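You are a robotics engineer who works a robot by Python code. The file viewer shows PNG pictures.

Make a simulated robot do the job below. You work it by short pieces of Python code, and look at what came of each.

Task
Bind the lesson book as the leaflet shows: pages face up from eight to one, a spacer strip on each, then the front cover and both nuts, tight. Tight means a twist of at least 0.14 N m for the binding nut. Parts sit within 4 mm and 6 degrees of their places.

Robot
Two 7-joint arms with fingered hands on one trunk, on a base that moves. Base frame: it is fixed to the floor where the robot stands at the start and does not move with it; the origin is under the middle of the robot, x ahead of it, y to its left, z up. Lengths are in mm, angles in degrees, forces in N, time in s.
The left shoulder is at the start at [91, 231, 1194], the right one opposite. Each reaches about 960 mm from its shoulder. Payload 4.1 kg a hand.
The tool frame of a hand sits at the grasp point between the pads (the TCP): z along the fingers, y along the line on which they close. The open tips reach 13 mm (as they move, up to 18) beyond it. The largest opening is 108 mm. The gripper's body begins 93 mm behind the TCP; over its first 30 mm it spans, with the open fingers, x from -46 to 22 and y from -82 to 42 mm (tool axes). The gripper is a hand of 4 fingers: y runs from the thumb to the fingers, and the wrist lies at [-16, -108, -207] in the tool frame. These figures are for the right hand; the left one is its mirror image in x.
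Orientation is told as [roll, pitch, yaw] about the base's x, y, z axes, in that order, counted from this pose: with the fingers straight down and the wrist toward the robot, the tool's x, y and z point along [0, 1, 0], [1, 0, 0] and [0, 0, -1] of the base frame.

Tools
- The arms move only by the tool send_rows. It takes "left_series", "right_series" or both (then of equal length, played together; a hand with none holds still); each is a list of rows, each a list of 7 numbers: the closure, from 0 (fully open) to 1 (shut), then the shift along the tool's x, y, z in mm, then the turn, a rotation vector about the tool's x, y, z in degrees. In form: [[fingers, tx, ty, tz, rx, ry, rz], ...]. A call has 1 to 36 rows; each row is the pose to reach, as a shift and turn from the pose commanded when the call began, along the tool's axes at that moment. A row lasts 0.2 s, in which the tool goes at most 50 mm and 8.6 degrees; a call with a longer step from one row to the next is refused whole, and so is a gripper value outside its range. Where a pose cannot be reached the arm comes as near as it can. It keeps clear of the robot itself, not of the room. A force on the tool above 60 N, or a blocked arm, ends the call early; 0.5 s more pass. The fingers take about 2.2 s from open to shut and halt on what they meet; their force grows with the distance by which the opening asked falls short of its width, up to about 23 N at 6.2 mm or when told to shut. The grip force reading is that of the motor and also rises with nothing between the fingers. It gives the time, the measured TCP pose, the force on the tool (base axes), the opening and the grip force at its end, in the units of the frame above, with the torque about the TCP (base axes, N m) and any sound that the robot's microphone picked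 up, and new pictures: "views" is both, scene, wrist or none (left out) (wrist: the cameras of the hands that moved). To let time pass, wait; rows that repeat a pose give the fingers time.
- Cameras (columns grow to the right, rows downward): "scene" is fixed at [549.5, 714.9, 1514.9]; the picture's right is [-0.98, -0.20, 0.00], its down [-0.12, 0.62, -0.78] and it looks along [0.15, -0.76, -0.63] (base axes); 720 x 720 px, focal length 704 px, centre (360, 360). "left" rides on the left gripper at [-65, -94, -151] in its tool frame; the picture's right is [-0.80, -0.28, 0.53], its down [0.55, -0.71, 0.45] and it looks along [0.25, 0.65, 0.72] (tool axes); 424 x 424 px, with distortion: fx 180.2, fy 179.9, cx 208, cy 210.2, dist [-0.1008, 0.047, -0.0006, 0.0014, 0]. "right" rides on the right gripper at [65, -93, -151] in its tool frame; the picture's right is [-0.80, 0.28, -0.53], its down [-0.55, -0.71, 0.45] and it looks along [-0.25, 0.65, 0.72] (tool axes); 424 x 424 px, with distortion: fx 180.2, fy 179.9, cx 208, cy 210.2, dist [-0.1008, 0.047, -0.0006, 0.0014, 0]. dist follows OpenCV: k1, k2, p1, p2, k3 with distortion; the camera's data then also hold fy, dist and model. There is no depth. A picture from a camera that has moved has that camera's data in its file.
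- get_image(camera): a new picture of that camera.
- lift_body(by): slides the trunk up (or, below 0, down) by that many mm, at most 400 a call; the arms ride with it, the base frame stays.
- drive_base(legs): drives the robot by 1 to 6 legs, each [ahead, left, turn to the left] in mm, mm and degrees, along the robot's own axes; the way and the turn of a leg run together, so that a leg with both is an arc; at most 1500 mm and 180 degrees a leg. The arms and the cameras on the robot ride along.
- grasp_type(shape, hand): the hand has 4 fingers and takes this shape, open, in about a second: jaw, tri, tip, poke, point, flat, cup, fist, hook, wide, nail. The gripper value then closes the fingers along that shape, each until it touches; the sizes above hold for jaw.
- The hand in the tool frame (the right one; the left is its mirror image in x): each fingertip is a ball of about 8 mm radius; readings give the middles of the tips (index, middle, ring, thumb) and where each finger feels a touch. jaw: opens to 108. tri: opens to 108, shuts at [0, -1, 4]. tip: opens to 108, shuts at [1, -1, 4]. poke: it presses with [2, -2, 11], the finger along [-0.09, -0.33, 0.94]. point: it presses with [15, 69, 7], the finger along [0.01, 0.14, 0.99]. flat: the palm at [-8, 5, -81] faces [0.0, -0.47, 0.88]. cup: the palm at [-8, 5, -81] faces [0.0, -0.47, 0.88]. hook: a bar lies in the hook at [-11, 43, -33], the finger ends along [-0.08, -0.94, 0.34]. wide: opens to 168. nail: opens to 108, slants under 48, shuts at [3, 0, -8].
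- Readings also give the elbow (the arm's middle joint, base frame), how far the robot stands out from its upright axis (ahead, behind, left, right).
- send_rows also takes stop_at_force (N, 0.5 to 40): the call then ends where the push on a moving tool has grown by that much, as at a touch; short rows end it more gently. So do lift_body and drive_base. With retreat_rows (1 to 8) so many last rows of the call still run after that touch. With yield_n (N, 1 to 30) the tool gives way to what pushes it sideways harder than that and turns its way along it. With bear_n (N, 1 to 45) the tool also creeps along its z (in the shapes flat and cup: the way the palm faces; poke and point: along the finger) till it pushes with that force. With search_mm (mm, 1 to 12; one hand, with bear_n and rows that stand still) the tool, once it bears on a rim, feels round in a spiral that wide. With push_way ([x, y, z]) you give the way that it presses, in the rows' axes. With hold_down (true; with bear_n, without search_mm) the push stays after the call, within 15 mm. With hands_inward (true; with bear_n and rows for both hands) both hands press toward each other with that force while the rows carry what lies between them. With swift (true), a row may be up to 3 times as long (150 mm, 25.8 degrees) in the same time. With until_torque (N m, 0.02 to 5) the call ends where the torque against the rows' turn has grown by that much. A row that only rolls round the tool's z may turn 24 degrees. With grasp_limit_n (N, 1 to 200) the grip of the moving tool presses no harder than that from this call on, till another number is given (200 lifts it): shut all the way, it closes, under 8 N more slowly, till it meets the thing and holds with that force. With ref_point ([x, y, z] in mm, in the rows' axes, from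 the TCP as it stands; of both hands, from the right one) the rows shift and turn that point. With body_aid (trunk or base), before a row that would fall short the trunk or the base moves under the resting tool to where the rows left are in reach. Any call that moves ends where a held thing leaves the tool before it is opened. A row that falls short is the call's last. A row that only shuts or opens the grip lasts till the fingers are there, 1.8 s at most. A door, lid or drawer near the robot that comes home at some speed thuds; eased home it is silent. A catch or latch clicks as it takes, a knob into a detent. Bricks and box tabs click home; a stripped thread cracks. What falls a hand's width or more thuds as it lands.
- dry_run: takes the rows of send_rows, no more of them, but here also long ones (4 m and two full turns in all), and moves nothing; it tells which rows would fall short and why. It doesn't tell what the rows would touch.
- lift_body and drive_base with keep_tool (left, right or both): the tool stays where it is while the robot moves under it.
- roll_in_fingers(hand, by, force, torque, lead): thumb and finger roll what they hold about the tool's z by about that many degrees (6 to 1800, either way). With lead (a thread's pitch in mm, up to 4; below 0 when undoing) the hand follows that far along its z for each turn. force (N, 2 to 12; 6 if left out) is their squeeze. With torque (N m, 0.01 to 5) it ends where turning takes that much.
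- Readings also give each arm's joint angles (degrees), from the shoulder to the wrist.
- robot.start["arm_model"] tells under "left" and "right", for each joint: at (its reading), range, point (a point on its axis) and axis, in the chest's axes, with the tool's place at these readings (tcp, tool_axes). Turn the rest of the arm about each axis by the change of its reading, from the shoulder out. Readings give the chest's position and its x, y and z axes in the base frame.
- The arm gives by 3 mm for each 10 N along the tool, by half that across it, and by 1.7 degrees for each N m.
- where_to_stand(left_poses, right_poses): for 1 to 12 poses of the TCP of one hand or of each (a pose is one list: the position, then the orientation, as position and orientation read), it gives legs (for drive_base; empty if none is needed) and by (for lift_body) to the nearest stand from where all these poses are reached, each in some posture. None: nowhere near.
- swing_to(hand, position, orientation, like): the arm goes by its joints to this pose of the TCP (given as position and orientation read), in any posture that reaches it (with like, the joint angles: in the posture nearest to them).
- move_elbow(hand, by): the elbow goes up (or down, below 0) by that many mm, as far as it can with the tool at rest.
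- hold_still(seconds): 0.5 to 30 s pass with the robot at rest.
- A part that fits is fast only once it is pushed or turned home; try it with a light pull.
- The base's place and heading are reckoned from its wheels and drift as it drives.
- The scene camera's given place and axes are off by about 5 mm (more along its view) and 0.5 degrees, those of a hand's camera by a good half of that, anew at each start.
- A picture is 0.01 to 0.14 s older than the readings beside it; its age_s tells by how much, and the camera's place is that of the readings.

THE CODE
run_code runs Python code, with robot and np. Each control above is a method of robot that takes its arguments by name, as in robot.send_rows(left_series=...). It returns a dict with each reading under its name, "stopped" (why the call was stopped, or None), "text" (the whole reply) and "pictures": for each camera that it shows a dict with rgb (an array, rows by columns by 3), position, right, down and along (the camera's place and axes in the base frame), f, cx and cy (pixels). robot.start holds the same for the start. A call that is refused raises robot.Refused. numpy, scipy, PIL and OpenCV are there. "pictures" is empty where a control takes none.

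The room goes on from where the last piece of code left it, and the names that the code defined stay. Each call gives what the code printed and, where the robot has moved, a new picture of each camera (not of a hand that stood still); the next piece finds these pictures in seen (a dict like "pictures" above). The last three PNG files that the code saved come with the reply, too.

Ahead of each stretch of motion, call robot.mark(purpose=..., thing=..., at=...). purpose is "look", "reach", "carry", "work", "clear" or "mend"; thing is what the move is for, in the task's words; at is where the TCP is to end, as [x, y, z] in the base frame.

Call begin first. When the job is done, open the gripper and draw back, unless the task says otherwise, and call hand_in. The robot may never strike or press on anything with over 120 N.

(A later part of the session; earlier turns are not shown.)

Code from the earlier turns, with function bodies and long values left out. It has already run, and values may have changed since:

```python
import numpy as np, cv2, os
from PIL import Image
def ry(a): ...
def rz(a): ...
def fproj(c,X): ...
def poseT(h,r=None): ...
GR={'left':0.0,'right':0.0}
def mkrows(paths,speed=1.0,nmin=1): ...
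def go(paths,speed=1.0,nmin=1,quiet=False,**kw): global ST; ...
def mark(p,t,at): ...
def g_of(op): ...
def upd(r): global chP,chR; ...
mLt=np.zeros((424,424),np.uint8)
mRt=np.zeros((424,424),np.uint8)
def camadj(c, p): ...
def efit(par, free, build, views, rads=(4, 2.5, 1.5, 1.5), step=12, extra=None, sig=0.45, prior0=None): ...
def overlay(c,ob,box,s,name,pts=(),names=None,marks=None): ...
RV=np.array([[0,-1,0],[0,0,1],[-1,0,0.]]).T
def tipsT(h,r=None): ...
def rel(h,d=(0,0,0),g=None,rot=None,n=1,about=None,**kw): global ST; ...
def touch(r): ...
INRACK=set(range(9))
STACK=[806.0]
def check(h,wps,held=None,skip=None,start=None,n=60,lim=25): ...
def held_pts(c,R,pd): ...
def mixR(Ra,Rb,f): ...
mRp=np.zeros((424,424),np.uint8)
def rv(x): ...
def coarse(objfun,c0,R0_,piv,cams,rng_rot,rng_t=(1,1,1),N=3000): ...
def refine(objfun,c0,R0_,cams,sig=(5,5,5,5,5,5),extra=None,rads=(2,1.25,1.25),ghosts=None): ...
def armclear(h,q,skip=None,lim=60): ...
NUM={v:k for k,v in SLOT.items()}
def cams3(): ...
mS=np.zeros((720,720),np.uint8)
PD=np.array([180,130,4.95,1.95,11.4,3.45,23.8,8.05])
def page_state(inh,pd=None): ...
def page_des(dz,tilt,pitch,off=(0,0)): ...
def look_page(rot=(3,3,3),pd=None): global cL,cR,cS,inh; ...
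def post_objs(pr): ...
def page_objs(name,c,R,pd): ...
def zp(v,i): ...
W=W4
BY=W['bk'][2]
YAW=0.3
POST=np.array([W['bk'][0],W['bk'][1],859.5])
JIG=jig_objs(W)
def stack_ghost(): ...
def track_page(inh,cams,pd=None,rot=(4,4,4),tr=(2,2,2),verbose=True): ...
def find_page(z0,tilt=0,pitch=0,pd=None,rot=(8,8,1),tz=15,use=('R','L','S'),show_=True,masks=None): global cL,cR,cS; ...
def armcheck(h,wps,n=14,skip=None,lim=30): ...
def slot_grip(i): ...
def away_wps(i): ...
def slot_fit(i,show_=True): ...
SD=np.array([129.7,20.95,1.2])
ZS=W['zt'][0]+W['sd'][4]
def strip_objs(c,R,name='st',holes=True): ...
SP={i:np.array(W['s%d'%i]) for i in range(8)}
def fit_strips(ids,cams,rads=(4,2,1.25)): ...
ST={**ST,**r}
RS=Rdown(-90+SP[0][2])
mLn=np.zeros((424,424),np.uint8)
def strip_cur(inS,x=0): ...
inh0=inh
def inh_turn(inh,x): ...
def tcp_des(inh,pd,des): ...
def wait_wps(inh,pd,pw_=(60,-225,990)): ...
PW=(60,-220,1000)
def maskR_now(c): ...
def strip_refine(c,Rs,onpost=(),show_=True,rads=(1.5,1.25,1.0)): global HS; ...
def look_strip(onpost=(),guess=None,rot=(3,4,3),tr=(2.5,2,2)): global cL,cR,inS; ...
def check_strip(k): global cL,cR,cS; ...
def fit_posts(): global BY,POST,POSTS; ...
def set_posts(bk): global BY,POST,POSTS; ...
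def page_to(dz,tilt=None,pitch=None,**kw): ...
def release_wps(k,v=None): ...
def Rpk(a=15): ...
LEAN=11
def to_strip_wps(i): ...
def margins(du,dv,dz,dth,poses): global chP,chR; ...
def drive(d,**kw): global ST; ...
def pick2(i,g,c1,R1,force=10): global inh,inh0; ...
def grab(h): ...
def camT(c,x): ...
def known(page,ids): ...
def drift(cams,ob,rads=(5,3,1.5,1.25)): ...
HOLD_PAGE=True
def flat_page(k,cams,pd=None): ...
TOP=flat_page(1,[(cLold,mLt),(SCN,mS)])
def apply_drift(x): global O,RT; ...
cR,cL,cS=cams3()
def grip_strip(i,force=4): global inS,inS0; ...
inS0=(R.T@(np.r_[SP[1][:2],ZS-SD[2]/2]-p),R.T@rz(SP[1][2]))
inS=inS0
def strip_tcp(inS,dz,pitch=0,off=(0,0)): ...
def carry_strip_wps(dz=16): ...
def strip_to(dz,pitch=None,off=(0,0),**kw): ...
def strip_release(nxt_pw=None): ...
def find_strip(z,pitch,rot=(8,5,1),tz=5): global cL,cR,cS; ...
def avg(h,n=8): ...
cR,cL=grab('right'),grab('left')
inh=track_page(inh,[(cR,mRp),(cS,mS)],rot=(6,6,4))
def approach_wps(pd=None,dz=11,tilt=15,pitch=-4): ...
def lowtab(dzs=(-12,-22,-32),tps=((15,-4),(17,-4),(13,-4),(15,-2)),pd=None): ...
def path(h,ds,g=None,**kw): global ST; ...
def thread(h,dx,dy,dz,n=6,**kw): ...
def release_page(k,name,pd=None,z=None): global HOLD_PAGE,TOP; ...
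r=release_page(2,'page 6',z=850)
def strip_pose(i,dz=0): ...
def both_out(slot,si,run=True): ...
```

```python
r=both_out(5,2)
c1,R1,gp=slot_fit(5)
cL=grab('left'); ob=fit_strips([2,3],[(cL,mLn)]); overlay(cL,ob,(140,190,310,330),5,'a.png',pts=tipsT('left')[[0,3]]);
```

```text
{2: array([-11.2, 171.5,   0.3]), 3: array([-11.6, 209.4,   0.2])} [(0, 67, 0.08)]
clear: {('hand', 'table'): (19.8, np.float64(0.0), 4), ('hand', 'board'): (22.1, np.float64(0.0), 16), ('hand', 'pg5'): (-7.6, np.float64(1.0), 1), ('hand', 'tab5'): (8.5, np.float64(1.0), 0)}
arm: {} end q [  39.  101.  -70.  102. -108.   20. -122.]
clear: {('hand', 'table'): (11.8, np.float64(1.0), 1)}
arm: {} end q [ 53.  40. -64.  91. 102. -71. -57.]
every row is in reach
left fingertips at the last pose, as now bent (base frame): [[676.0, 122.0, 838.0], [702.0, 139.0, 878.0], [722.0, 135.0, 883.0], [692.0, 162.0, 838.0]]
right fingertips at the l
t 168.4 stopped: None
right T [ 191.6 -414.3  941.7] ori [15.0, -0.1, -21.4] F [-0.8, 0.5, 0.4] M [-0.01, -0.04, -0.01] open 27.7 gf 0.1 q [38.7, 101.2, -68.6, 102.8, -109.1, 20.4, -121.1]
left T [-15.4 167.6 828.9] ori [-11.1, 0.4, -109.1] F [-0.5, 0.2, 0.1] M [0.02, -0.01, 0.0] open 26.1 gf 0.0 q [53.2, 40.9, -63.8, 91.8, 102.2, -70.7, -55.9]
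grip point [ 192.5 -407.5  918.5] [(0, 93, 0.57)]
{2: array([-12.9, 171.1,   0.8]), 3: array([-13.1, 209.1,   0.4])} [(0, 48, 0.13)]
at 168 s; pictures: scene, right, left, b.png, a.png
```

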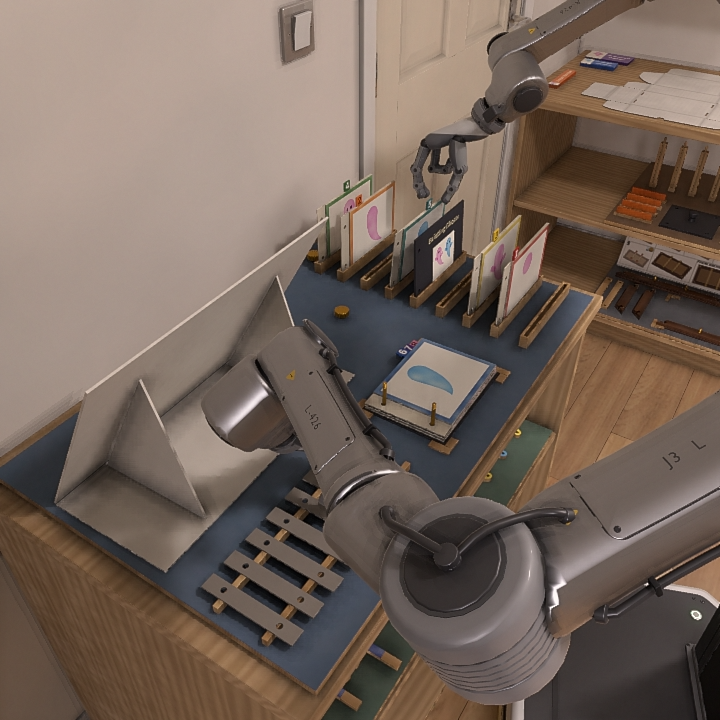

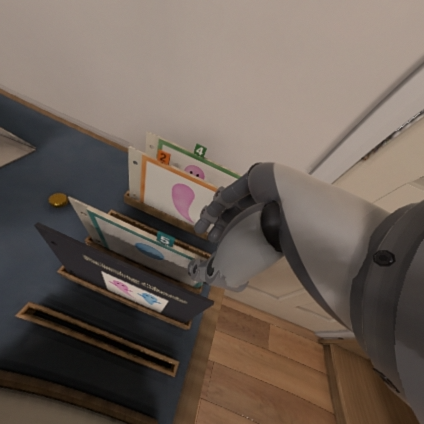

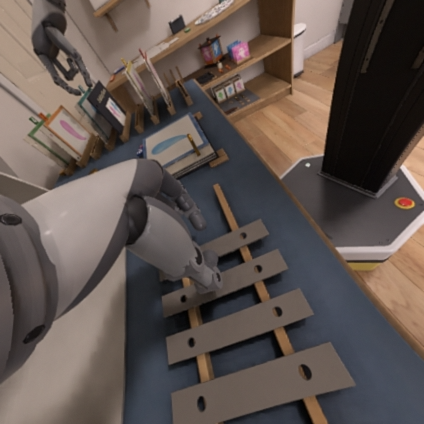

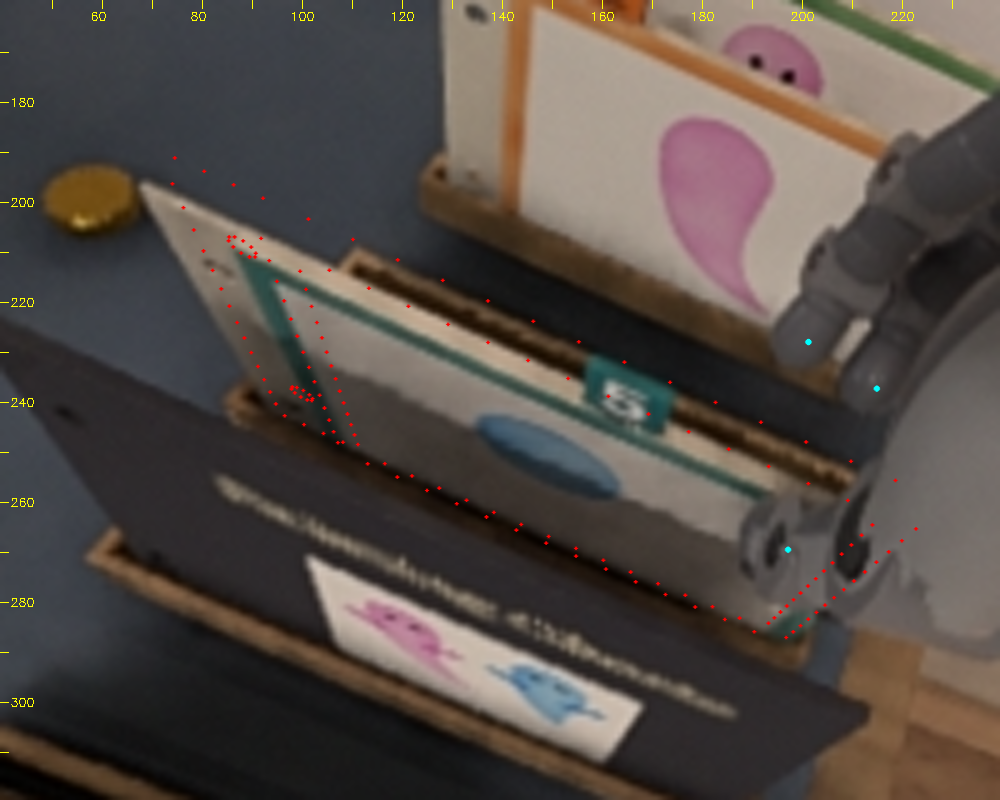

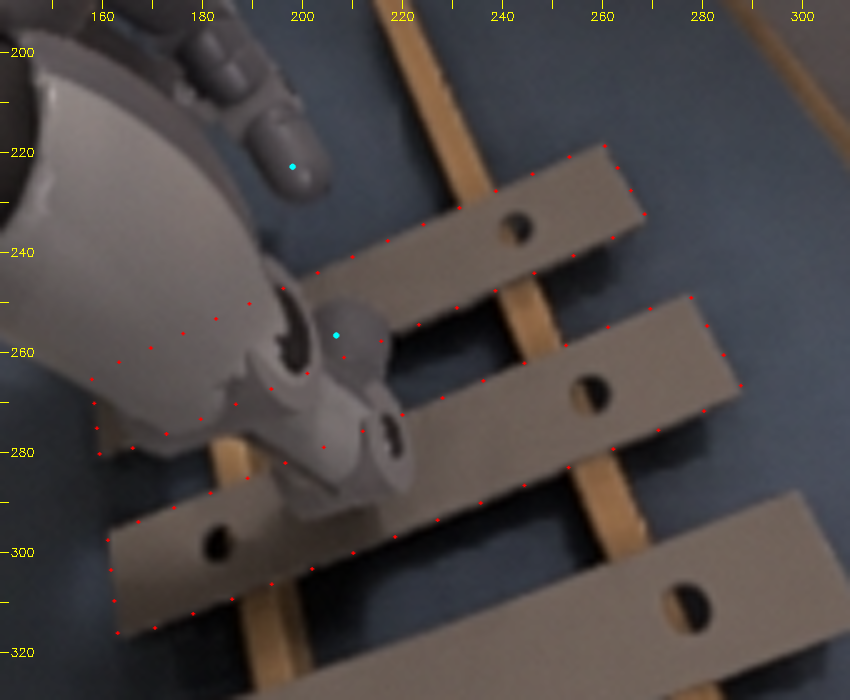

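```python
def slot_fit(i,show_=True,use_scene=True):
    pd=PD if i!=4 else PDC
    c=grab('right'); s=grab('scene'); Rp=rz(YAW)@RV; c0=np.array([slot_grip(i)[0]+pd[2]/2-.3,-353.5+.3*i,803.5+pd[1]/2]); fun=lambda c_,R_:page_objs('pg',c_,R_,pd)
    gh={'g%d'%j:dict(c=np.array([-70+52.25*j,-353,868.]),R=np.eye(3),h=np.array([3,91,66.]),ghost=True) for j in INRACK if j!=i}
    gh['rk']=dict(c=np.array([c0[0]-2,-353,814.]),R=np.eye(3),h=np.array([9,98,12.]),ghost=True)
    c0,Rp=coarse(fun,c0,Rp,c0-[0,0,60],[(c,mRt)],(3,1,.3),(5,1.2,4))
    c1,R1,info=refine(fun,c0,Rp,[(c,mRt)],sig=(1.5,.7,2,1.5,.3,.1),rads=(2,1.5,1.25),ghosts=gh)
    g=c1+R1@[55.5,50,pd[2]/2]; print('centre',c1,'grip point',g,info['stat'])
    if show_:
        u=fproj(s,c1)[0].astype(int)
        Image.fromarray(np.hstack([overlay(c,fun(c1,R1),(40,160,240,320),4,None,pts=tipsT('right')[[0,1,3]]),overlay(s,fun(c1,R1),(u[0]-50,u[1]-64,u[0]+50,u[1]+64),5,None)])).save('b.png')
    return c1,R1,g
c1,R1,gp=slot_fit(5)
```

```text
centre [ 190.5 -351.9  867.2] grip point [ 185.  -407.3  917.1] [(0, 109, 0.16)]
at 168 s; pictures: b.png
```

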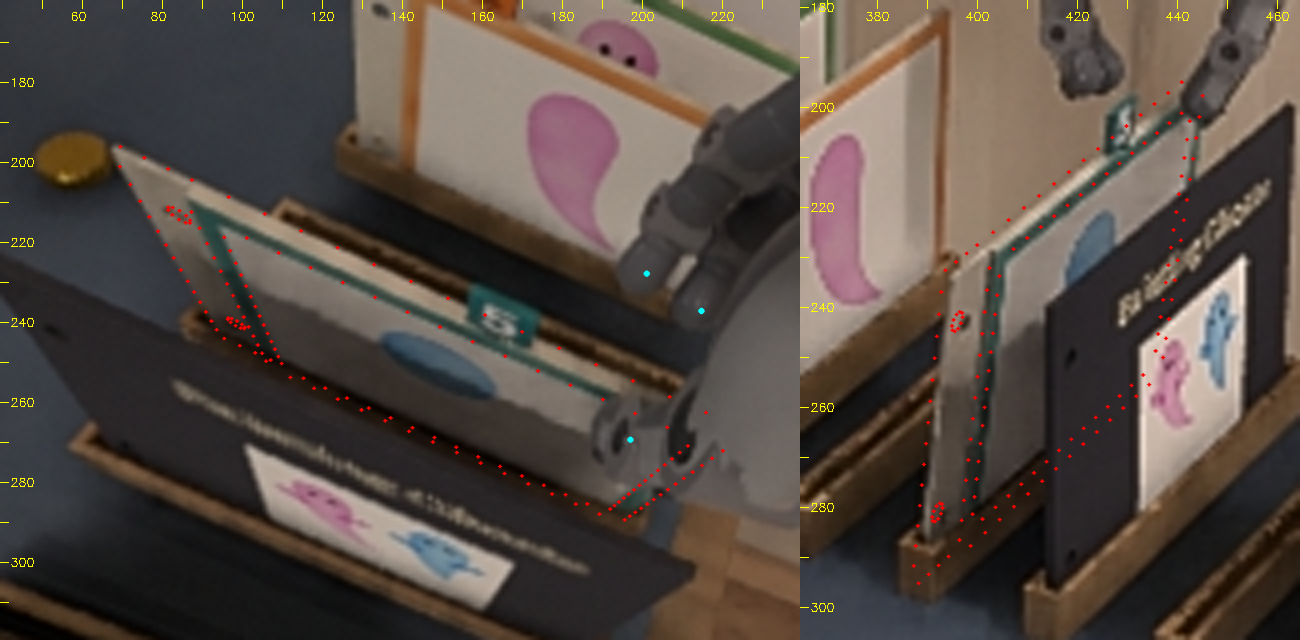

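```python
def both_grip(slot,si,gp,c1,R1,du=0):
    global inh,inh0,inS,inS0,cL,HOLD_PAGE
    tgt=gp+[1.5+du,-.6,1.0]; t,Rt=strip_pose(si)
    mark('reach','page %s'%NUM[slot] if slot!=4 else 'front cover',tgt)
    pl,_=poseT('left')
    r=go({'right':[(tgt,Rpk(),GR['right'])],'left':[(t+[0,0,(pl[2]-t[2])*.5],Rt,GR['left']),(t,Rt,GR['left'])]},speed=.22,stop_at_force=5); touch(r)
    if r['stopped']: return r
    r=rel('right',g=1.0,hold=3,grasp_limit_n=10); print(r.get('right_touch'))
    p,R=poseT('right'); pd=PD if slot!=4 else PDC; Rp=rz(YAW)@RV; c=p+R@[0,-1.7,3.3]; c=np.array([c[0]+pd[2]/2,c1[1],c1[2]]); inh=(R.T@(c-p),R.T@Rp); inh0=inh; INRACK.discard(slot); HOLD_PAGE=True
    mark('reach','spacer strip',t)
    r=rel('left',g=1.0,hold=2,grasp_limit_n=4); print(r.get('left_touch'),r['left_fingertips'])
    cL=grab('left'); SP[si]=SP[si]+[0,-2.5,0]; ob=fit_strips([si],[(cL,mLn)],rads=(2,1.5,1.25))
    p,R=poseT('left'); inS0=(R.T@(np.r_[SP[si][:2],ZS-SD[2]/2]-p),R.T@rz(SP[si][2])); inS=inS0; print(inS0[0])
    overlay(cL,ob,(140,190,310,330),5,'a.png',pts=tipsT('left')[[0,3]])
    return r
r=both_grip(5,2,gp,c1,R1,du=2)
```

```text
t 169.9 stopped: None
right T [ 190.4 -407.4  917.4] ori [15.0, 0.0, -21.4] F [0.5, -1.0, 0.3] M [0.0, 0.04, 0.02] open 27.7 gf 0.0 q [39.4, 98.4, -70.6, 102.6, -117.2, 20.4, -113.6]
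left T [-17.5 169.5 814.3] ori [-11.0, 0.0, -109.5] F [-0.4, 0.2, 0.9] M [0.03, -0.01, -0.02] open 26.1 gf 0.0 q [52.1, 39.9, -64.1, 89.9, 101.7, -70.4, -58.2]
   left_touch [None, None, None, [2.8, -30.5, -3.6]]
t 173.0 stopped: None
right T [ 190.2 -406.9  918.2] ori [15.0, -0.1, -21.4] F [0.6, 0.1, -0.1] M [-0.02, -0.01, 0.0] open 0.0 gf 9.8 q [39.4, 98.5, -70.5, 102.8, -117.4, 20.6, -113.4]
[[9.5, 1.4, 5.5], [-8.8, 1.4, 4.5], None, [0.9, -3.9, 2.8]]
t 174.7 stopped: None
left T [-17.4 169.5 814.7] ori [-11.0, 0.0, -109.5] F [-0.1, 0.8, 0.8] M [0.02, -0.02, 0.01] open 14.1 gf 3.8 q [52.1, 39.9, -64.0, 89.9, 101.8, -70.4, -58.2]
[[0.9, 12.1, -2.0], None, None, [2.8, -9.3, -1.3]] [[-3.0, 15.7, -8.0], [8.7, -2.7, -59.1], [27.7, -7.5, -66.5], [-1.2, -14.9, -8.0]]
{2: array([-12.1, 169.6,   2.2])} [(0, 16, 0.29)]
[ 5.1  0.1 -1.4]
at 175 s; pictures: scene, right, left, a.png
```

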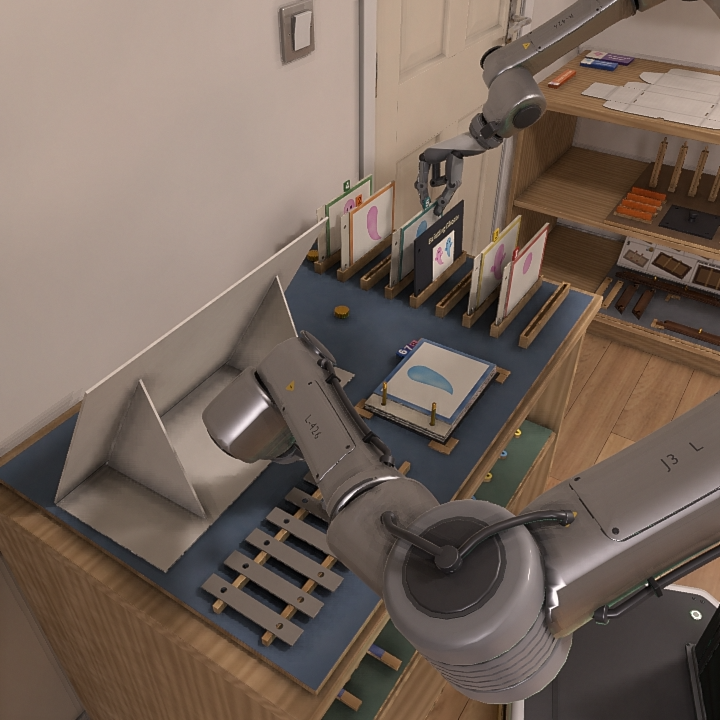

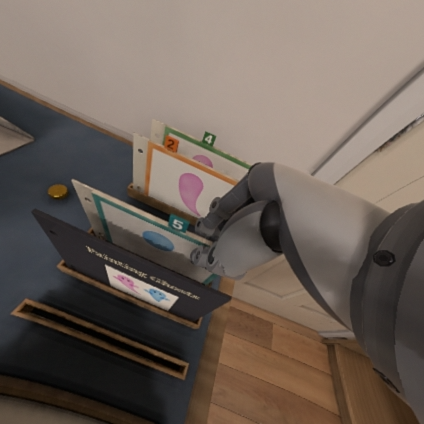

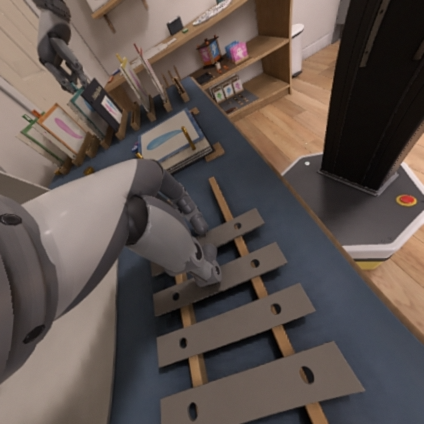

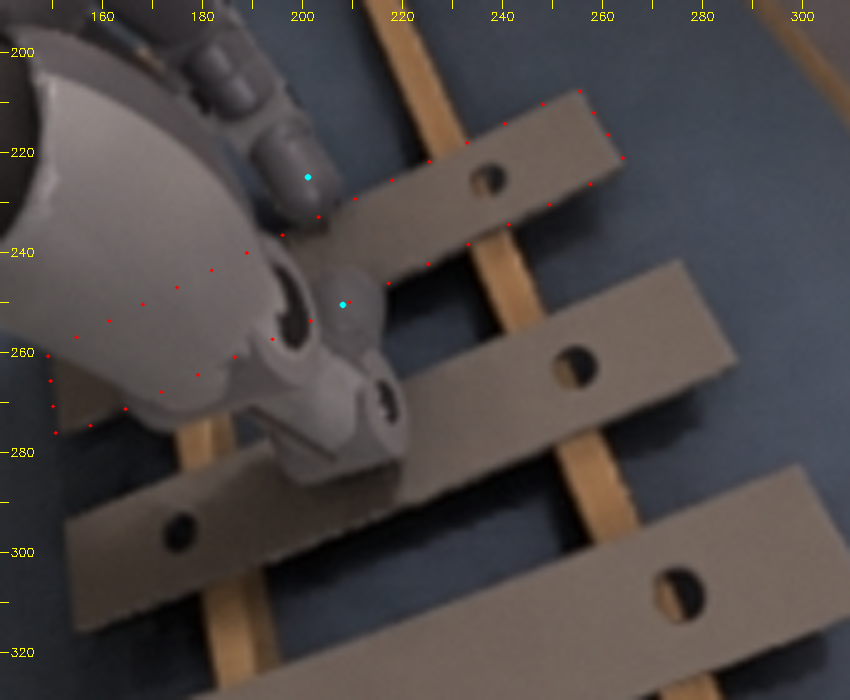

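```python
SAG=np.array([5.,0,6])
def both_carry(slot,run=True,dz=12):
    global inh,cR,cL,cS
    pd=PD if slot!=4 else PDC
    wR=wait_wps(inh,pd,PW); wL=carry_strip_wps(dz)
    for dr in(0,18): check('right',wR,held_pts(*inh_turn(inh,[0,0,dr]),pd),skip=slot)
    armcheck('right',wR); armcheck('left',wL)
    rows=mkrows({'right':wR,'left':wL},.6); t=robot.dry_run(**rows)['text'][:200]; print(len(rows['left_series']),t)
    if run and t.startswith('every'):
        mark('carry','spacer strip',wL[-1][0]); r=go({'right':wR,'left':wL},speed=.6); upd(r); print(r.get('left_touch'),r.get('right_touch'))
        cR,cL,cS=cams3(); inh=track_page(inh_turn(inh,SAG),[(cR,mRp),(cS,mS)],pd=pd,rot=(8,8,12)); page_state(inh,pd)
        look_strip(rot=(5,12,4)); return r
both_carry(5,run=False)
```

```text
clear: {('hand', 'pg4'): (13.1, np.float64(0.0), 12), ('held', 'table'): (-1.6, np.float64(0.0), 0)}
clear: {('hand', 'pg4'): (13.1, np.float64(0.0), 12), ('held', 'table'): (-40.6, np.float64(0.0), 0), ('held', 'pg4'): (0.7, np.float64(0.34), 7)}
arm: {} end q [  56.   66.  -74.   74.  -54.  100. -117.]
arm: {} end q [ 59.  28. -68.  98.  95. -66. -36.]
26 every row is in reach
left fingertips at the last pose, as now bent (base frame): [[623.0, -33.0, 878.0], [648.0, -23.0, 926.0], [668.0, -26.0, 930.0], [634.0, -5.0, 878.0]]
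right fingertips at the la
at 175 s; pictures: scene
```

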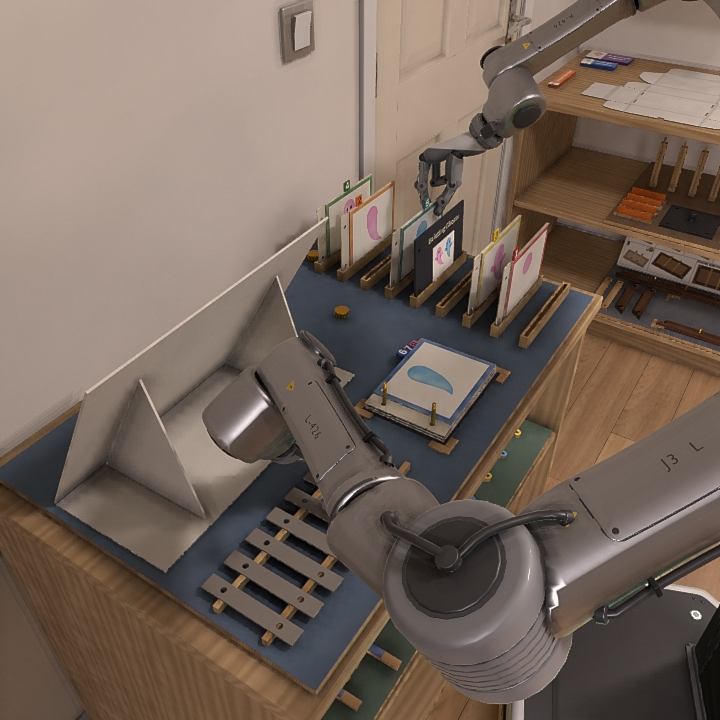

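```python
def wait_wps(inh,pd,pw_=(60,-225,990),top=1104):
    p,R=poseT('right'); _,Rh=tcp_des(inh_turn(inh,SAG),pd,page_des(10,14,-6)); pw_=np.array(pw_,float)
    return [(p+[0,0,50],R,1.),(np.array([p[0]+(pw_[0]-p[0])*.03,-368,top-4]),mixR(R,Rh,.03),1.),(np.array([p[0]+(pw_[0]-p[0])*.55,-280,top-18]),mixR(R,Rh,.52),1.),(pw_,Rh,1.)]
r=both_carry(5)
```

```text
clear: {('hand', 'pg4'): (13.1, np.float64(0.0), 12), ('held', 'table'): (-1.6, np.float64(0.0), 0)}
clear: {('hand', 'pg4'): (13.1, np.float64(0.0), 12), ('held', 'table'): (-40.6, np.float64(0.0), 0), ('held', 'pg4'): (18.2, np.float64(0.37), 7)}
arm: {} end q [  56.   66.  -73.   74.  -55.  101. -115.]
arm: {} end q [ 59.  28. -68.  98.  95. -66. -36.]
27 every row is in reach
left fingertips at the last pose, as now bent (base frame): [[623.0, -33.0, 878.0], [648.0, -23.0, 926.0], [668.0, -26.0, 930.0], [634.0, -5.0, 878.0]]
right fingertips at the la
t 180.6 stopped: None
right T [  58.8 -220.2 1000. ] ori [-64.1, 76.1, -106.8] F [0.3, 0.3, 0.6] M [-0.05, -0.01, -0.01] open 0.0 gf 10.3 q [55.9, 66.3, -73.0, 75.7, -55.7, 100.1, -114.3]
left T [ -8.   -1.2 868.9] ori [-11.2, 0.2, -110.7] F [0.0, 0.8, -1.0] M [-0.02, 0.0, -0.02] open 14.0 gf 4.2 q [58.9, 28.2, -68.3, 99.1, 94.2, -65.6, -35.2]
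[[2.6, 12.2, -0.4], None, None, [4.3, -9.5, -0.9]] [[9.9, -0.1, 4.9], [-9.8, 0.0, 4.6], None, [1.4, -5.1, 2.6]]
turn in hand [ 7.2 -1.3  0.5] grip on page [54.7 46.2  2.5] [(0, 163, 0.2), (1, 115, 0.15)]
holes-posts N [ 27.  -85.3  92.1] F [ 25.8 -91.6 105.1] tilt 14.8 pitch -9.4 yaw -3.5
in hand [ 3.6  3.  -1.3] [ 3.6 -4.4 -1.6] holes-posts N [-1.6 -2.6  7.1] F [-1.8 -5.1 12.9] pitch -4.1 [(0, 72, 0.2), (1, 78, 0.21)] sd [0.2 0.2 0.3 0.9 0.4 0.3]
at 181 s; pictures: scene, right, left, a.png
```

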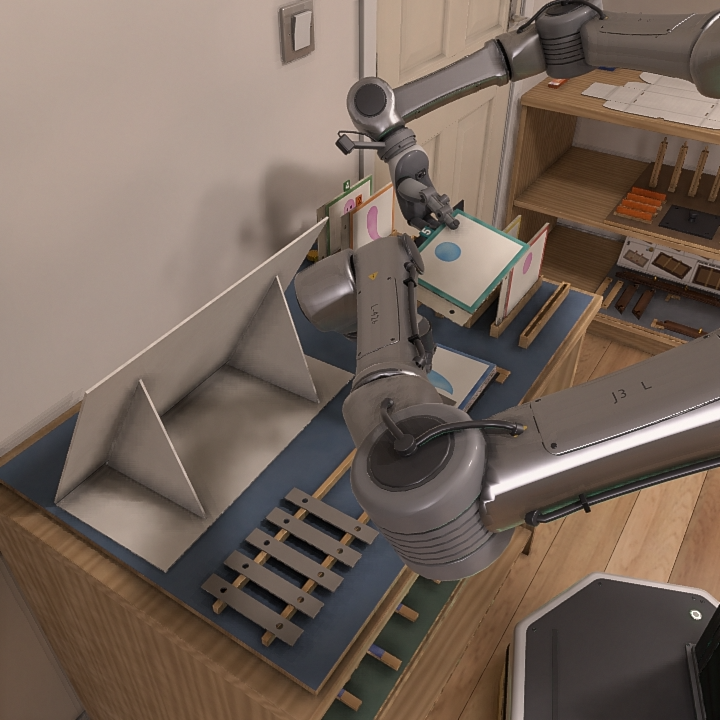

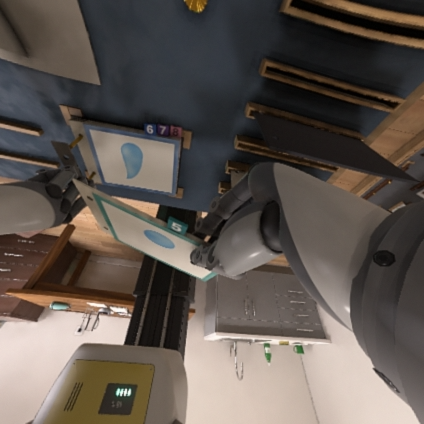

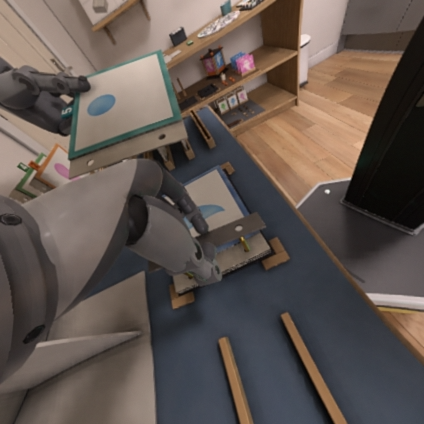

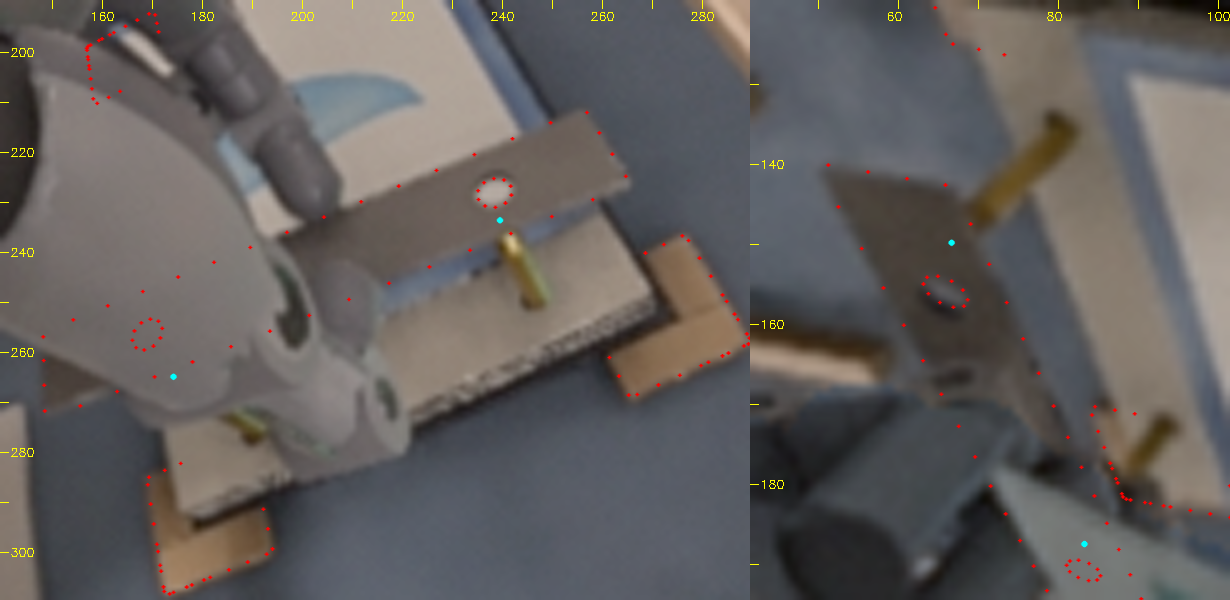

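```python
r=strip_to(4.5,-2.5,n=3)
look_strip(rot=(2,3,2),tr=(1.5,1.5,1.5))
```

```text
t 181.7 stopped: None
left T [ -5.3   2.8 863.7] ori [-12.3, 0.1, -109.1] F [-0.5, 0.4, -0.3] M [-0.01, 0.0, 0.02] open 14.0 gf 4.2 q [58.6, 28.2, -68.1, 97.8, 94.7, -65.6, -34.9]
in hand [ 2.7  1.9 -0.8] [ 0.2 -5.2 -1.2] holes-posts N [0.2 1.1 1.6] F [-0.   1.5  7.1] pitch -3.9 [(0, 71, 0.14), (1, 75, 0.21)] sd [0.2 0.2 0.3 0.9 0.4 0.3]
at 182 s; pictures: scene, left, a.png
```

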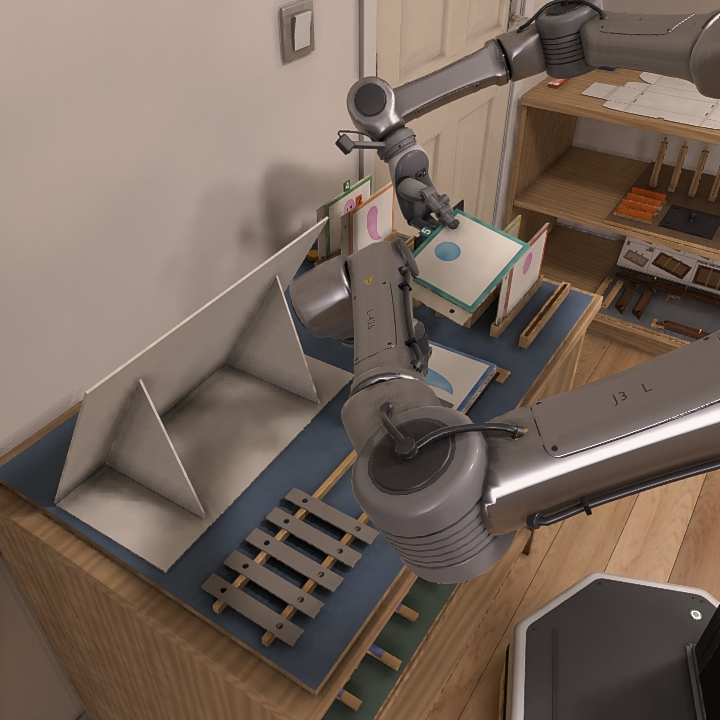

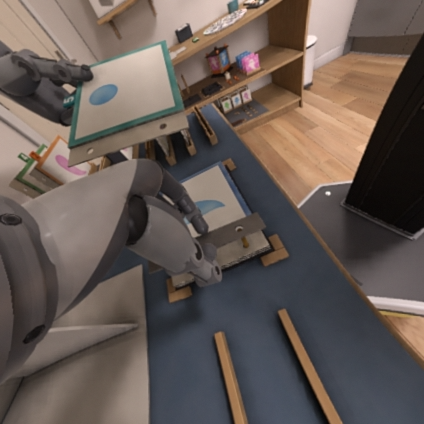

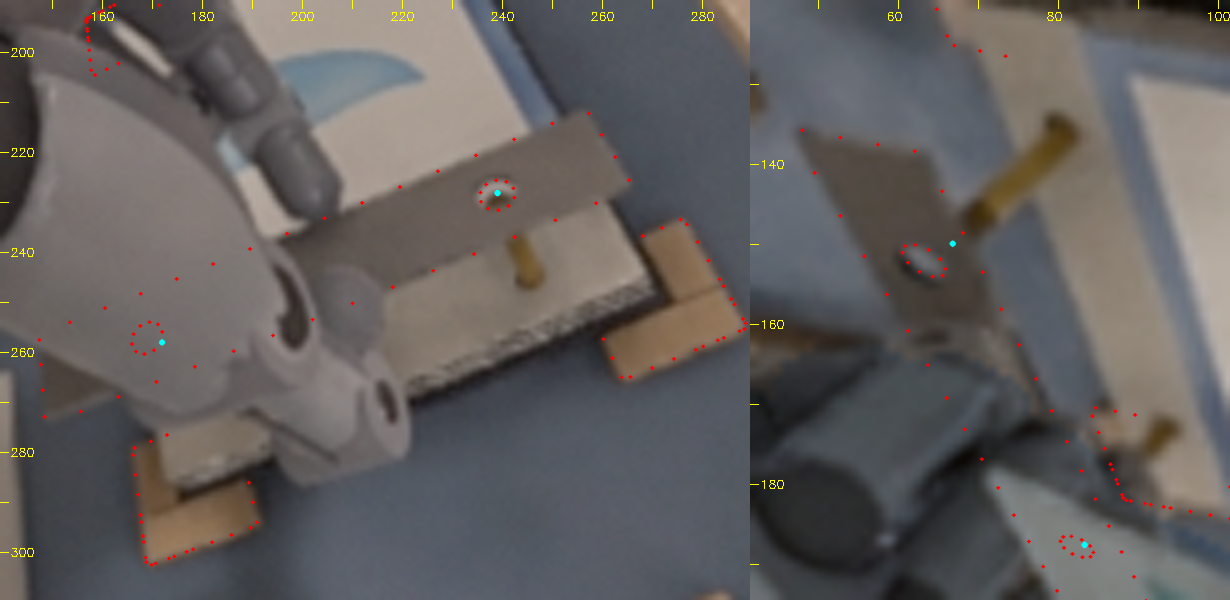

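```python
def joint_strip(verbose=True):
    c0,R0_=strip_cur(inS); p,R=poseT('left'); cams=[(cL,mLn),(cR,maskR_now(cR))]
    tc=[t for t in ST.get('left_touch') or [] if t is not None]; m=np.mean(tc,0) if len(tc)==2 else None
    pose=lambda pr:(c0+R0_@pr['x'][:3],R0_@rv(pr['x'][3:]))
    def build(pr): return {**strip_objs(*pose(pr)),**JIG,**post_objs({**W,'bk':pr['bk']}),**stack_ghost()}
    par={'x':np.zeros(6),'bk':np.r_[POST[:2],BY]}; fr={'x':[2,2,2,2,2,2],'bk':[.5,.5,.4]}
    for i in range(2): par['c%d'%i]=np.zeros(6); fr['c%d'%i]=[.6]*3+[.08]*3
    pr,info=efit(par,fr,build,[((lambda pr,c=c,i=i:camadj(c,pr['c%d'%i])),m_,None) for i,(c,m_) in enumerate(cams)],rads=(1.25,1,1),step=7,sig=.35)
    c,Rs=pose(pr); bk=pr['bk']; P=np.array([np.r_[bk[:2],859.5]+rz(bk[2])@[s*40,0,0] for s in(-1,1)]); H=c+np.array([[-40,0,0],[40,0,0]])@Rs.T
    print('joint: posts',bk.round(2).tolist(),'N',(H-P)[0],'F',(H-P)[1],info['stat']); return H-P,bk
D,bk=joint_strip()
```

```text
joint: posts [-2.32, -0.19, 1.1] N [0.  0.8 1.4] F [-0.2  1.2  7.2] [(0, 79, 0.13), (1, 86, 0.2)]
at 182 s; pictures: none, as the robot has not moved
```

```python
r=thread('left',-.1,-1.3,-14,n=5)
look_strip(rot=(3,6,2),tr=(1.5,1.5,2))
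```

```text
t 183.4 stopped: None
left T [ -5.7   1.9 850.9] ori [-12.2, 0.1, -109.1] F [-0.7, 0.7, 0.4] M [-0.01, -0.02, 0.01] open 14.0 gf 4.8 q [57.7, 27.4, -68.7, 96.3, 93.9, -65.1, -36.1]
in hand [3.7 2.  0.3] [ 0.2 -5.2 -1.2] holes-posts N [  0.5   0.1 -12.5] F [ 0.3  0.5 -6.9] pitch -4.0 [(0, 69, 0.12), (1, 68, 0.22)] sd [0.2 0.2 0.4 1.  0.4 0.3]
at 183 s; pictures: scene, left, a.png
```

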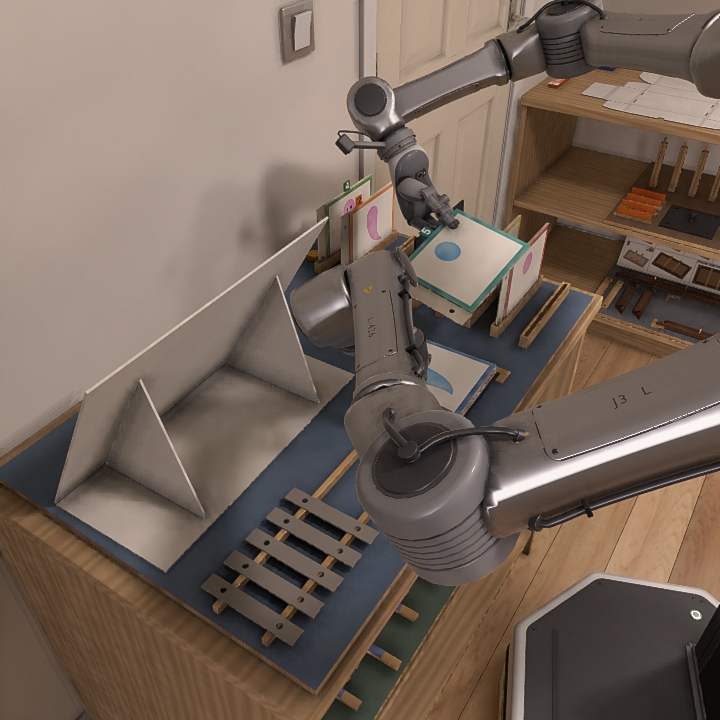

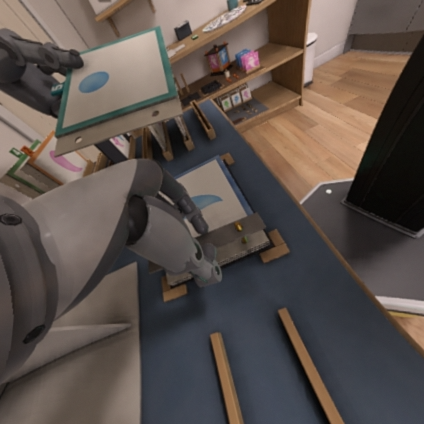

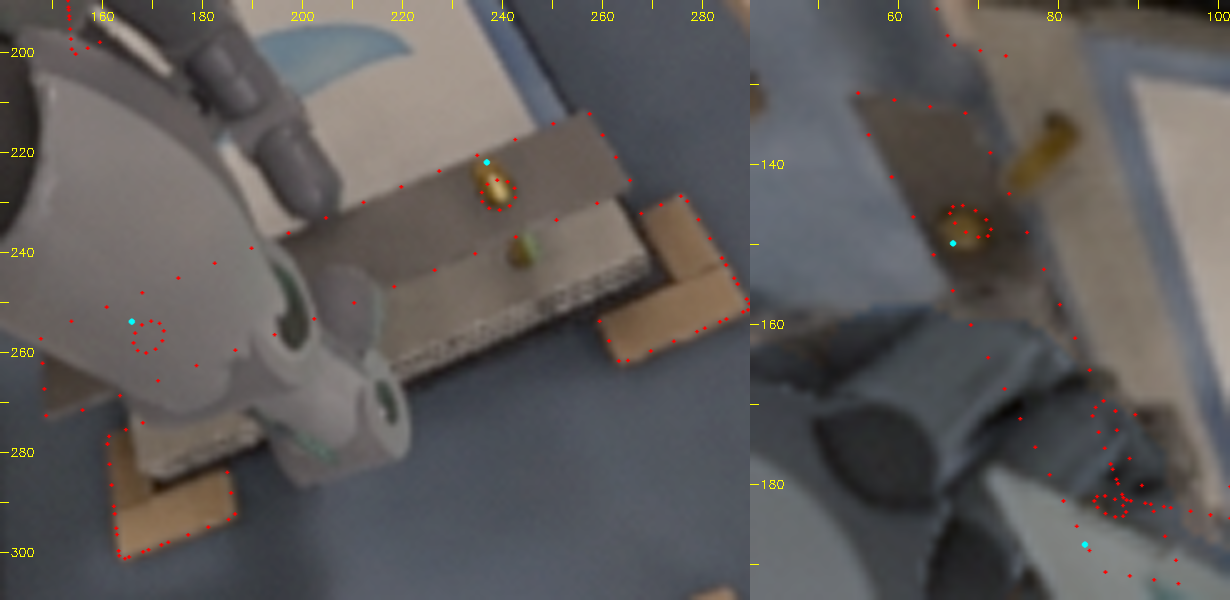

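```python
def finish_strip(k,dx=0,dy=0,z=840):
    p,_=poseT('left')
    r=path('left',[(dx*f,dy*f,(z-p[2])*f) for f in(.3,.65,1)],stop_at_force=5)
    look_strip(rot=(3,7,2),tr=(1.5,1.5,2))
    if abs(HS[1,2]-HS[0,2])<11 and HS[:,2].max()<847:
        r=strip_release(); check_strip(k); return True
    return False
print(finish_strip(2,-.4,-.3))
```

```text
t 184.5 stopped: None
left T [ -5.6   0.8 840. ] ori [-12.3, 0.1, -109.1] F [-0.3, 1.1, 0.3] M [0.01, 0.0, 0.01] open 14.0 gf 4.1 q [57.0, 26.8, -69.1, 95.2, 93.5, -64.8, -37.0]
in hand [ 3.3  1.4 -1. ] [ 1.1 -4.7 -2. ] holes-posts N [  0.4   0.2 -21.6] F [  0.2  -0.5 -16.9] pitch -3.3 [(0, 71, 0.19), (1, 69, 0.19)] sd [0.2 0.2 0.4 1.  0.4 0.4]
t 186.0 stopped: None
left T [ -5.3   1.  840.2] ori [-12.2, 0.1, -109.1] F [0.0, -0.1, 0.5] M [0.01, -0.04, 0.02] open 28.7 gf 0.1 q [57.0, 26.8, -69.1, 95.3, 93.5, -64.7, -37.0]
t 188.3 stopped: None
left T [ 41.1 130.5 859.3] ori [3.2, 8.7, -89.7] F [0.4, 0.6, 0.3] M [-0.01, 0.0, 0.01] open 28.7 gf 0.1 q [55.8, 40.5, -69.6, 104.8, 72.0, -57.7, -20.2]
strip centre [ -2.   -0.5 818.3] ends z 817.6 818.9 [(0, 82, 0.18), (1, 84, 0.24)]
True
at 188 s; pictures: scene, left, a.png
```

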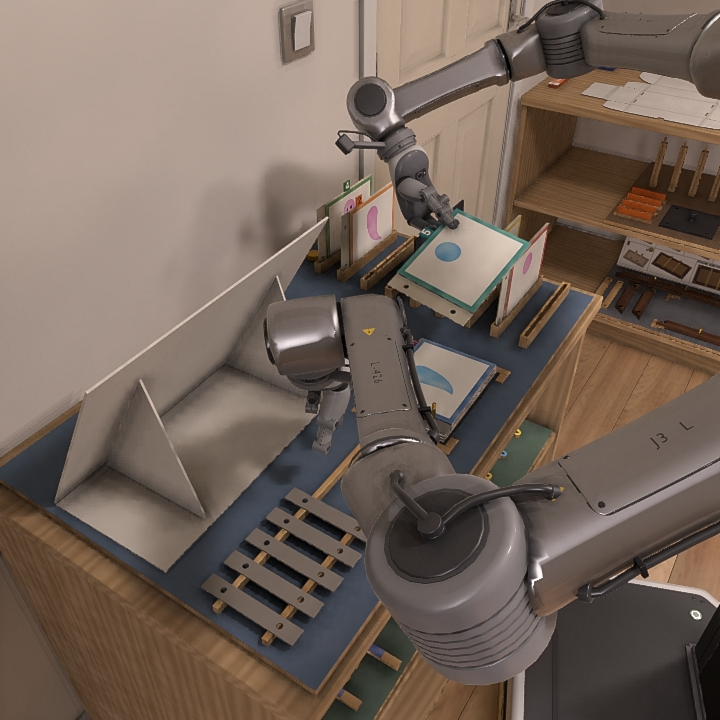

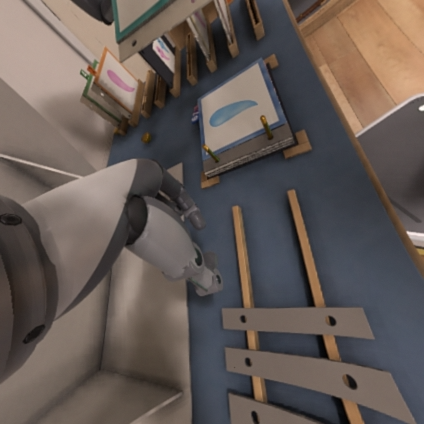

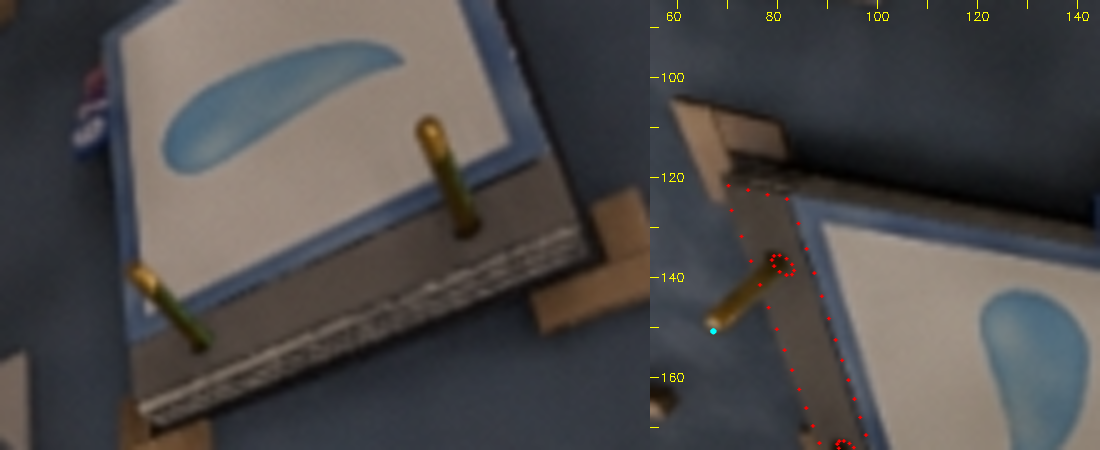

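```python
def prep_page(pd=None,tilt=15,pitch=-6,dzs=(-8,-26)):
    global inh
    pd=PD if pd is None else pd
    bk=fit_posts(); set_posts((np.r_[POST[:2],BY]+bk)/2)
    inh=track_page(inh,[(cR,mRp),(cS,mS),(cL,mLt)],pd=pd,rot=(5,5,4)); page_state(inh,pd)
    w=approach_wps(pd,tilt=tilt,pitch=pitch); check('right',w,held_pts(*inh,pd)); armcheck('right',w)
    lowtab(dzs,((tilt,pitch),(tilt-3,pitch),(tilt,pitch+3),(tilt-3,pitch+3)),pd)
prep_page()
```

```text
posts [-2.43, -0.59, 1.14] [0.21, 0.31, 0.32] was [-2.42, -0.19, 0.32] [(0, 80, 0.19), (1, 64, 0.19)]
turn in hand [ 5.4 -2.3  1. ] grip on page [55.  46.2  2.7] [(0, 166, 0.2), (1, 126, 0.11), (2, 97, 0.18)]
holes-posts N [ 25.9 -85.5  92.2] F [ 25.  -91.9 102.7] tilt 16.0 pitch -7.6 yaw -3.5
clear: {('hand', 'pg4'): (20.5, np.float64(0.37), 7), ('held', 'postN'): (8.6, np.float64(1.0), 1), ('hand', 'board'): (17.6, np.float64(1.0), 16), ('held', 'postF'): (14.8, np.float64(1.0), 5)}
arm: {} end q [  56.   48.  -77.   62.  -59.   97. -118.]
-8 15 -6 [  45. -129.  891.] [  52.   46.  -71.   59.  -64.   99. -119.] {} {'board': 18}
-8 12 -6 [  46. -130.  884.] [  51.   46.  -71.   57.  -64.   98. -123.] {'pg7': (16, 6)} {'board': 24}
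-8 15 -3 [  47. -129.  889.] [  52.   44.  -72.   54.  -63.  102. -121.] {'pg7': (14, 6)} {'board': 18}
-8 12 -3 [  48. -130.  882.] [  51.   44.  -71.   53.  -63.  101. -124.] {'pg7': (5, 6)} {'board': 24}
-26 15 -6 [  45. -129.  873.] [  52.   44.  -72.   56.  -65.   99. -121.] {'pg7': (15, 6)} {'board': 20, 'stack': 20}
-26 12 -6 [  46. -130.  866.] [  50.   44.  -71.   55.  -65.   98. -124.] {'pg7': (7, 6)} {'table': 20, 'stack': 15}
-26 15 -3 [  47. -129.  871.] [  52.   42.  -73.   51.  -64.  101. -123.] {'pg7': (6, 6)} {'table': 23, 'board': 20, 'stack': 17}
-26 12 -3 [  48. -130.  864.] [  51.   42.  -72.   50.  -63.  101. -126.] {'pg7': (-1, 6)} {'table': 15, 'stack': 12}
at 188 s; pictures: none, as the robot has not moved
```

```python
def approach_page(name,pd=None,tilt=15,pitch=-6,dz=11):
    w=approach_wps(pd,dz=dz,tilt=tilt,pitch=pitch); mark('carry',name,w[-1][0])
    r=go({'right':w},speed=.45); upd(r); print(armclear('right',r['right_joint angles'],lim=30)); look_page(pd=pd); return r
r=approach_page('page 5')
```

```text
t 190.4 stopped: None
right T [  44.9 -128.7  910.3] ori [-70.5, 77.6, -108.4] F [-0.4, -0.1, 0.4] M [-0.02, -0.02, -0.01] open 0.0 gf 10.3 q [55.1, 48.9, -75.7, 63.1, -59.9, 97.1, -117.6]
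{}
turn in hand [ 5.4 -4.4  2.4] grip on page [55.2 46.6  2.5] [(0, 134, 0.19), (1, 151, 0.14), (2, 90, 0.1)]
holes-posts N [-3.7 -3.   3.7] F [-4.2 -1.1 11.4] tilt 16.8 pitch -5.5 yaw 2.5
at 190 s; pictures: scene, right, a.png
```

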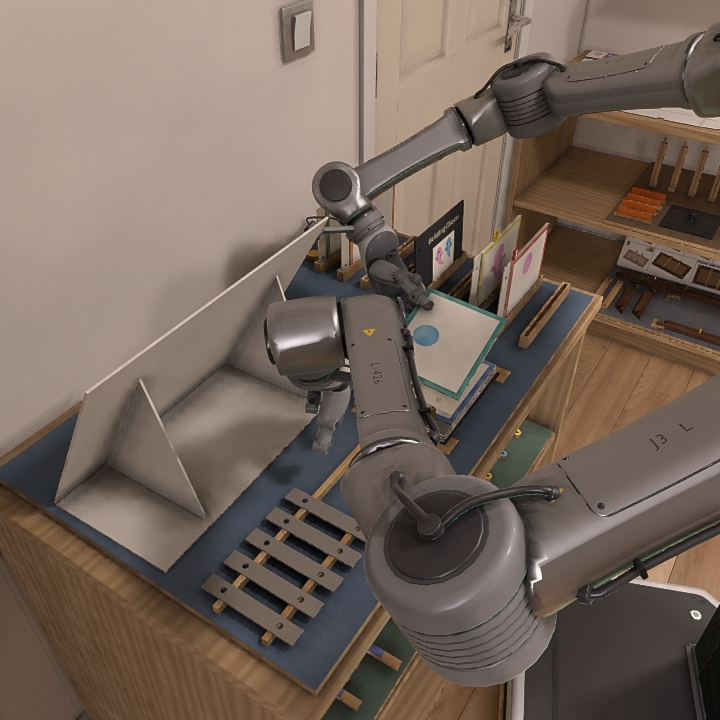

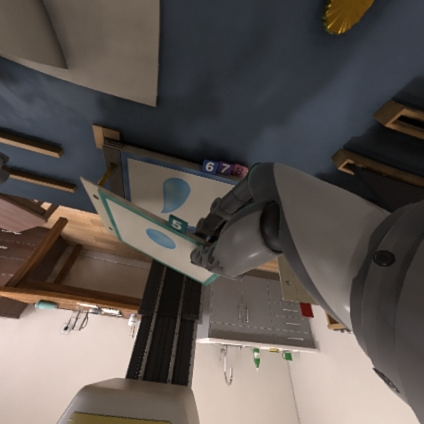

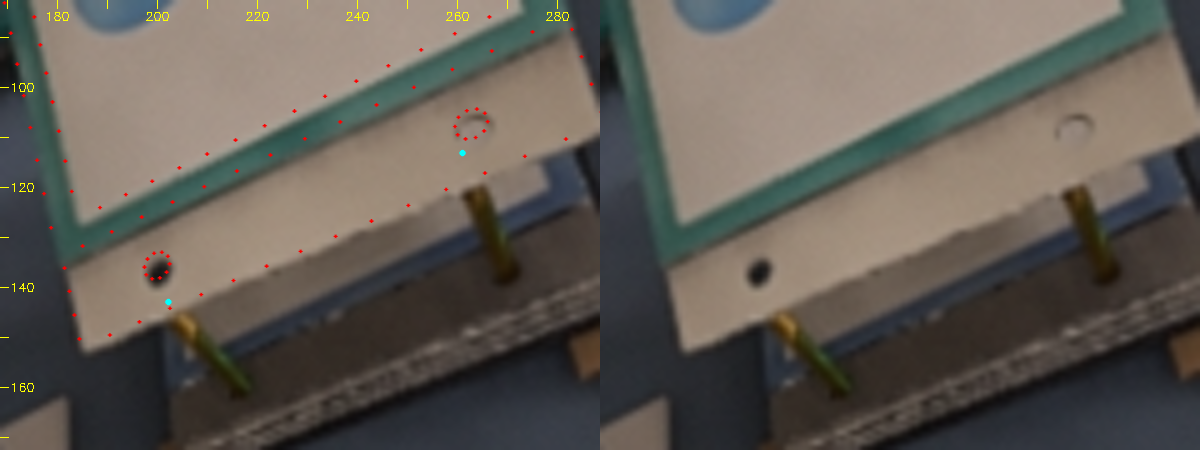

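```python
r=page_to(7,15.5,-5.5); look_page()
```

```text
t 191.3 stopped: None
right T [  44.8 -127.7  905.9] ori [-70.9, 78.6, -109.7] F [0.2, 0.1, -0.7] M [-0.03, -0.03, 0.0] open 0.0 gf 9.7 q [54.2, 49.0, -75.2, 62.9, -59.5, 96.2, -118.2]
{}
turn in hand [ 5.6 -3.2  1.7] grip on page [54.  45.8  2.4] [(0, 133, 0.2), (1, 163, 0.16), (2, 86, 0.12)]
holes-posts N [0.4 1.  4.4] F [ 0.   0.6 12.4] tilt 14.6 pitch -5.8 yaw 0.8
at 191 s; pictures: scene, right, a.png
```

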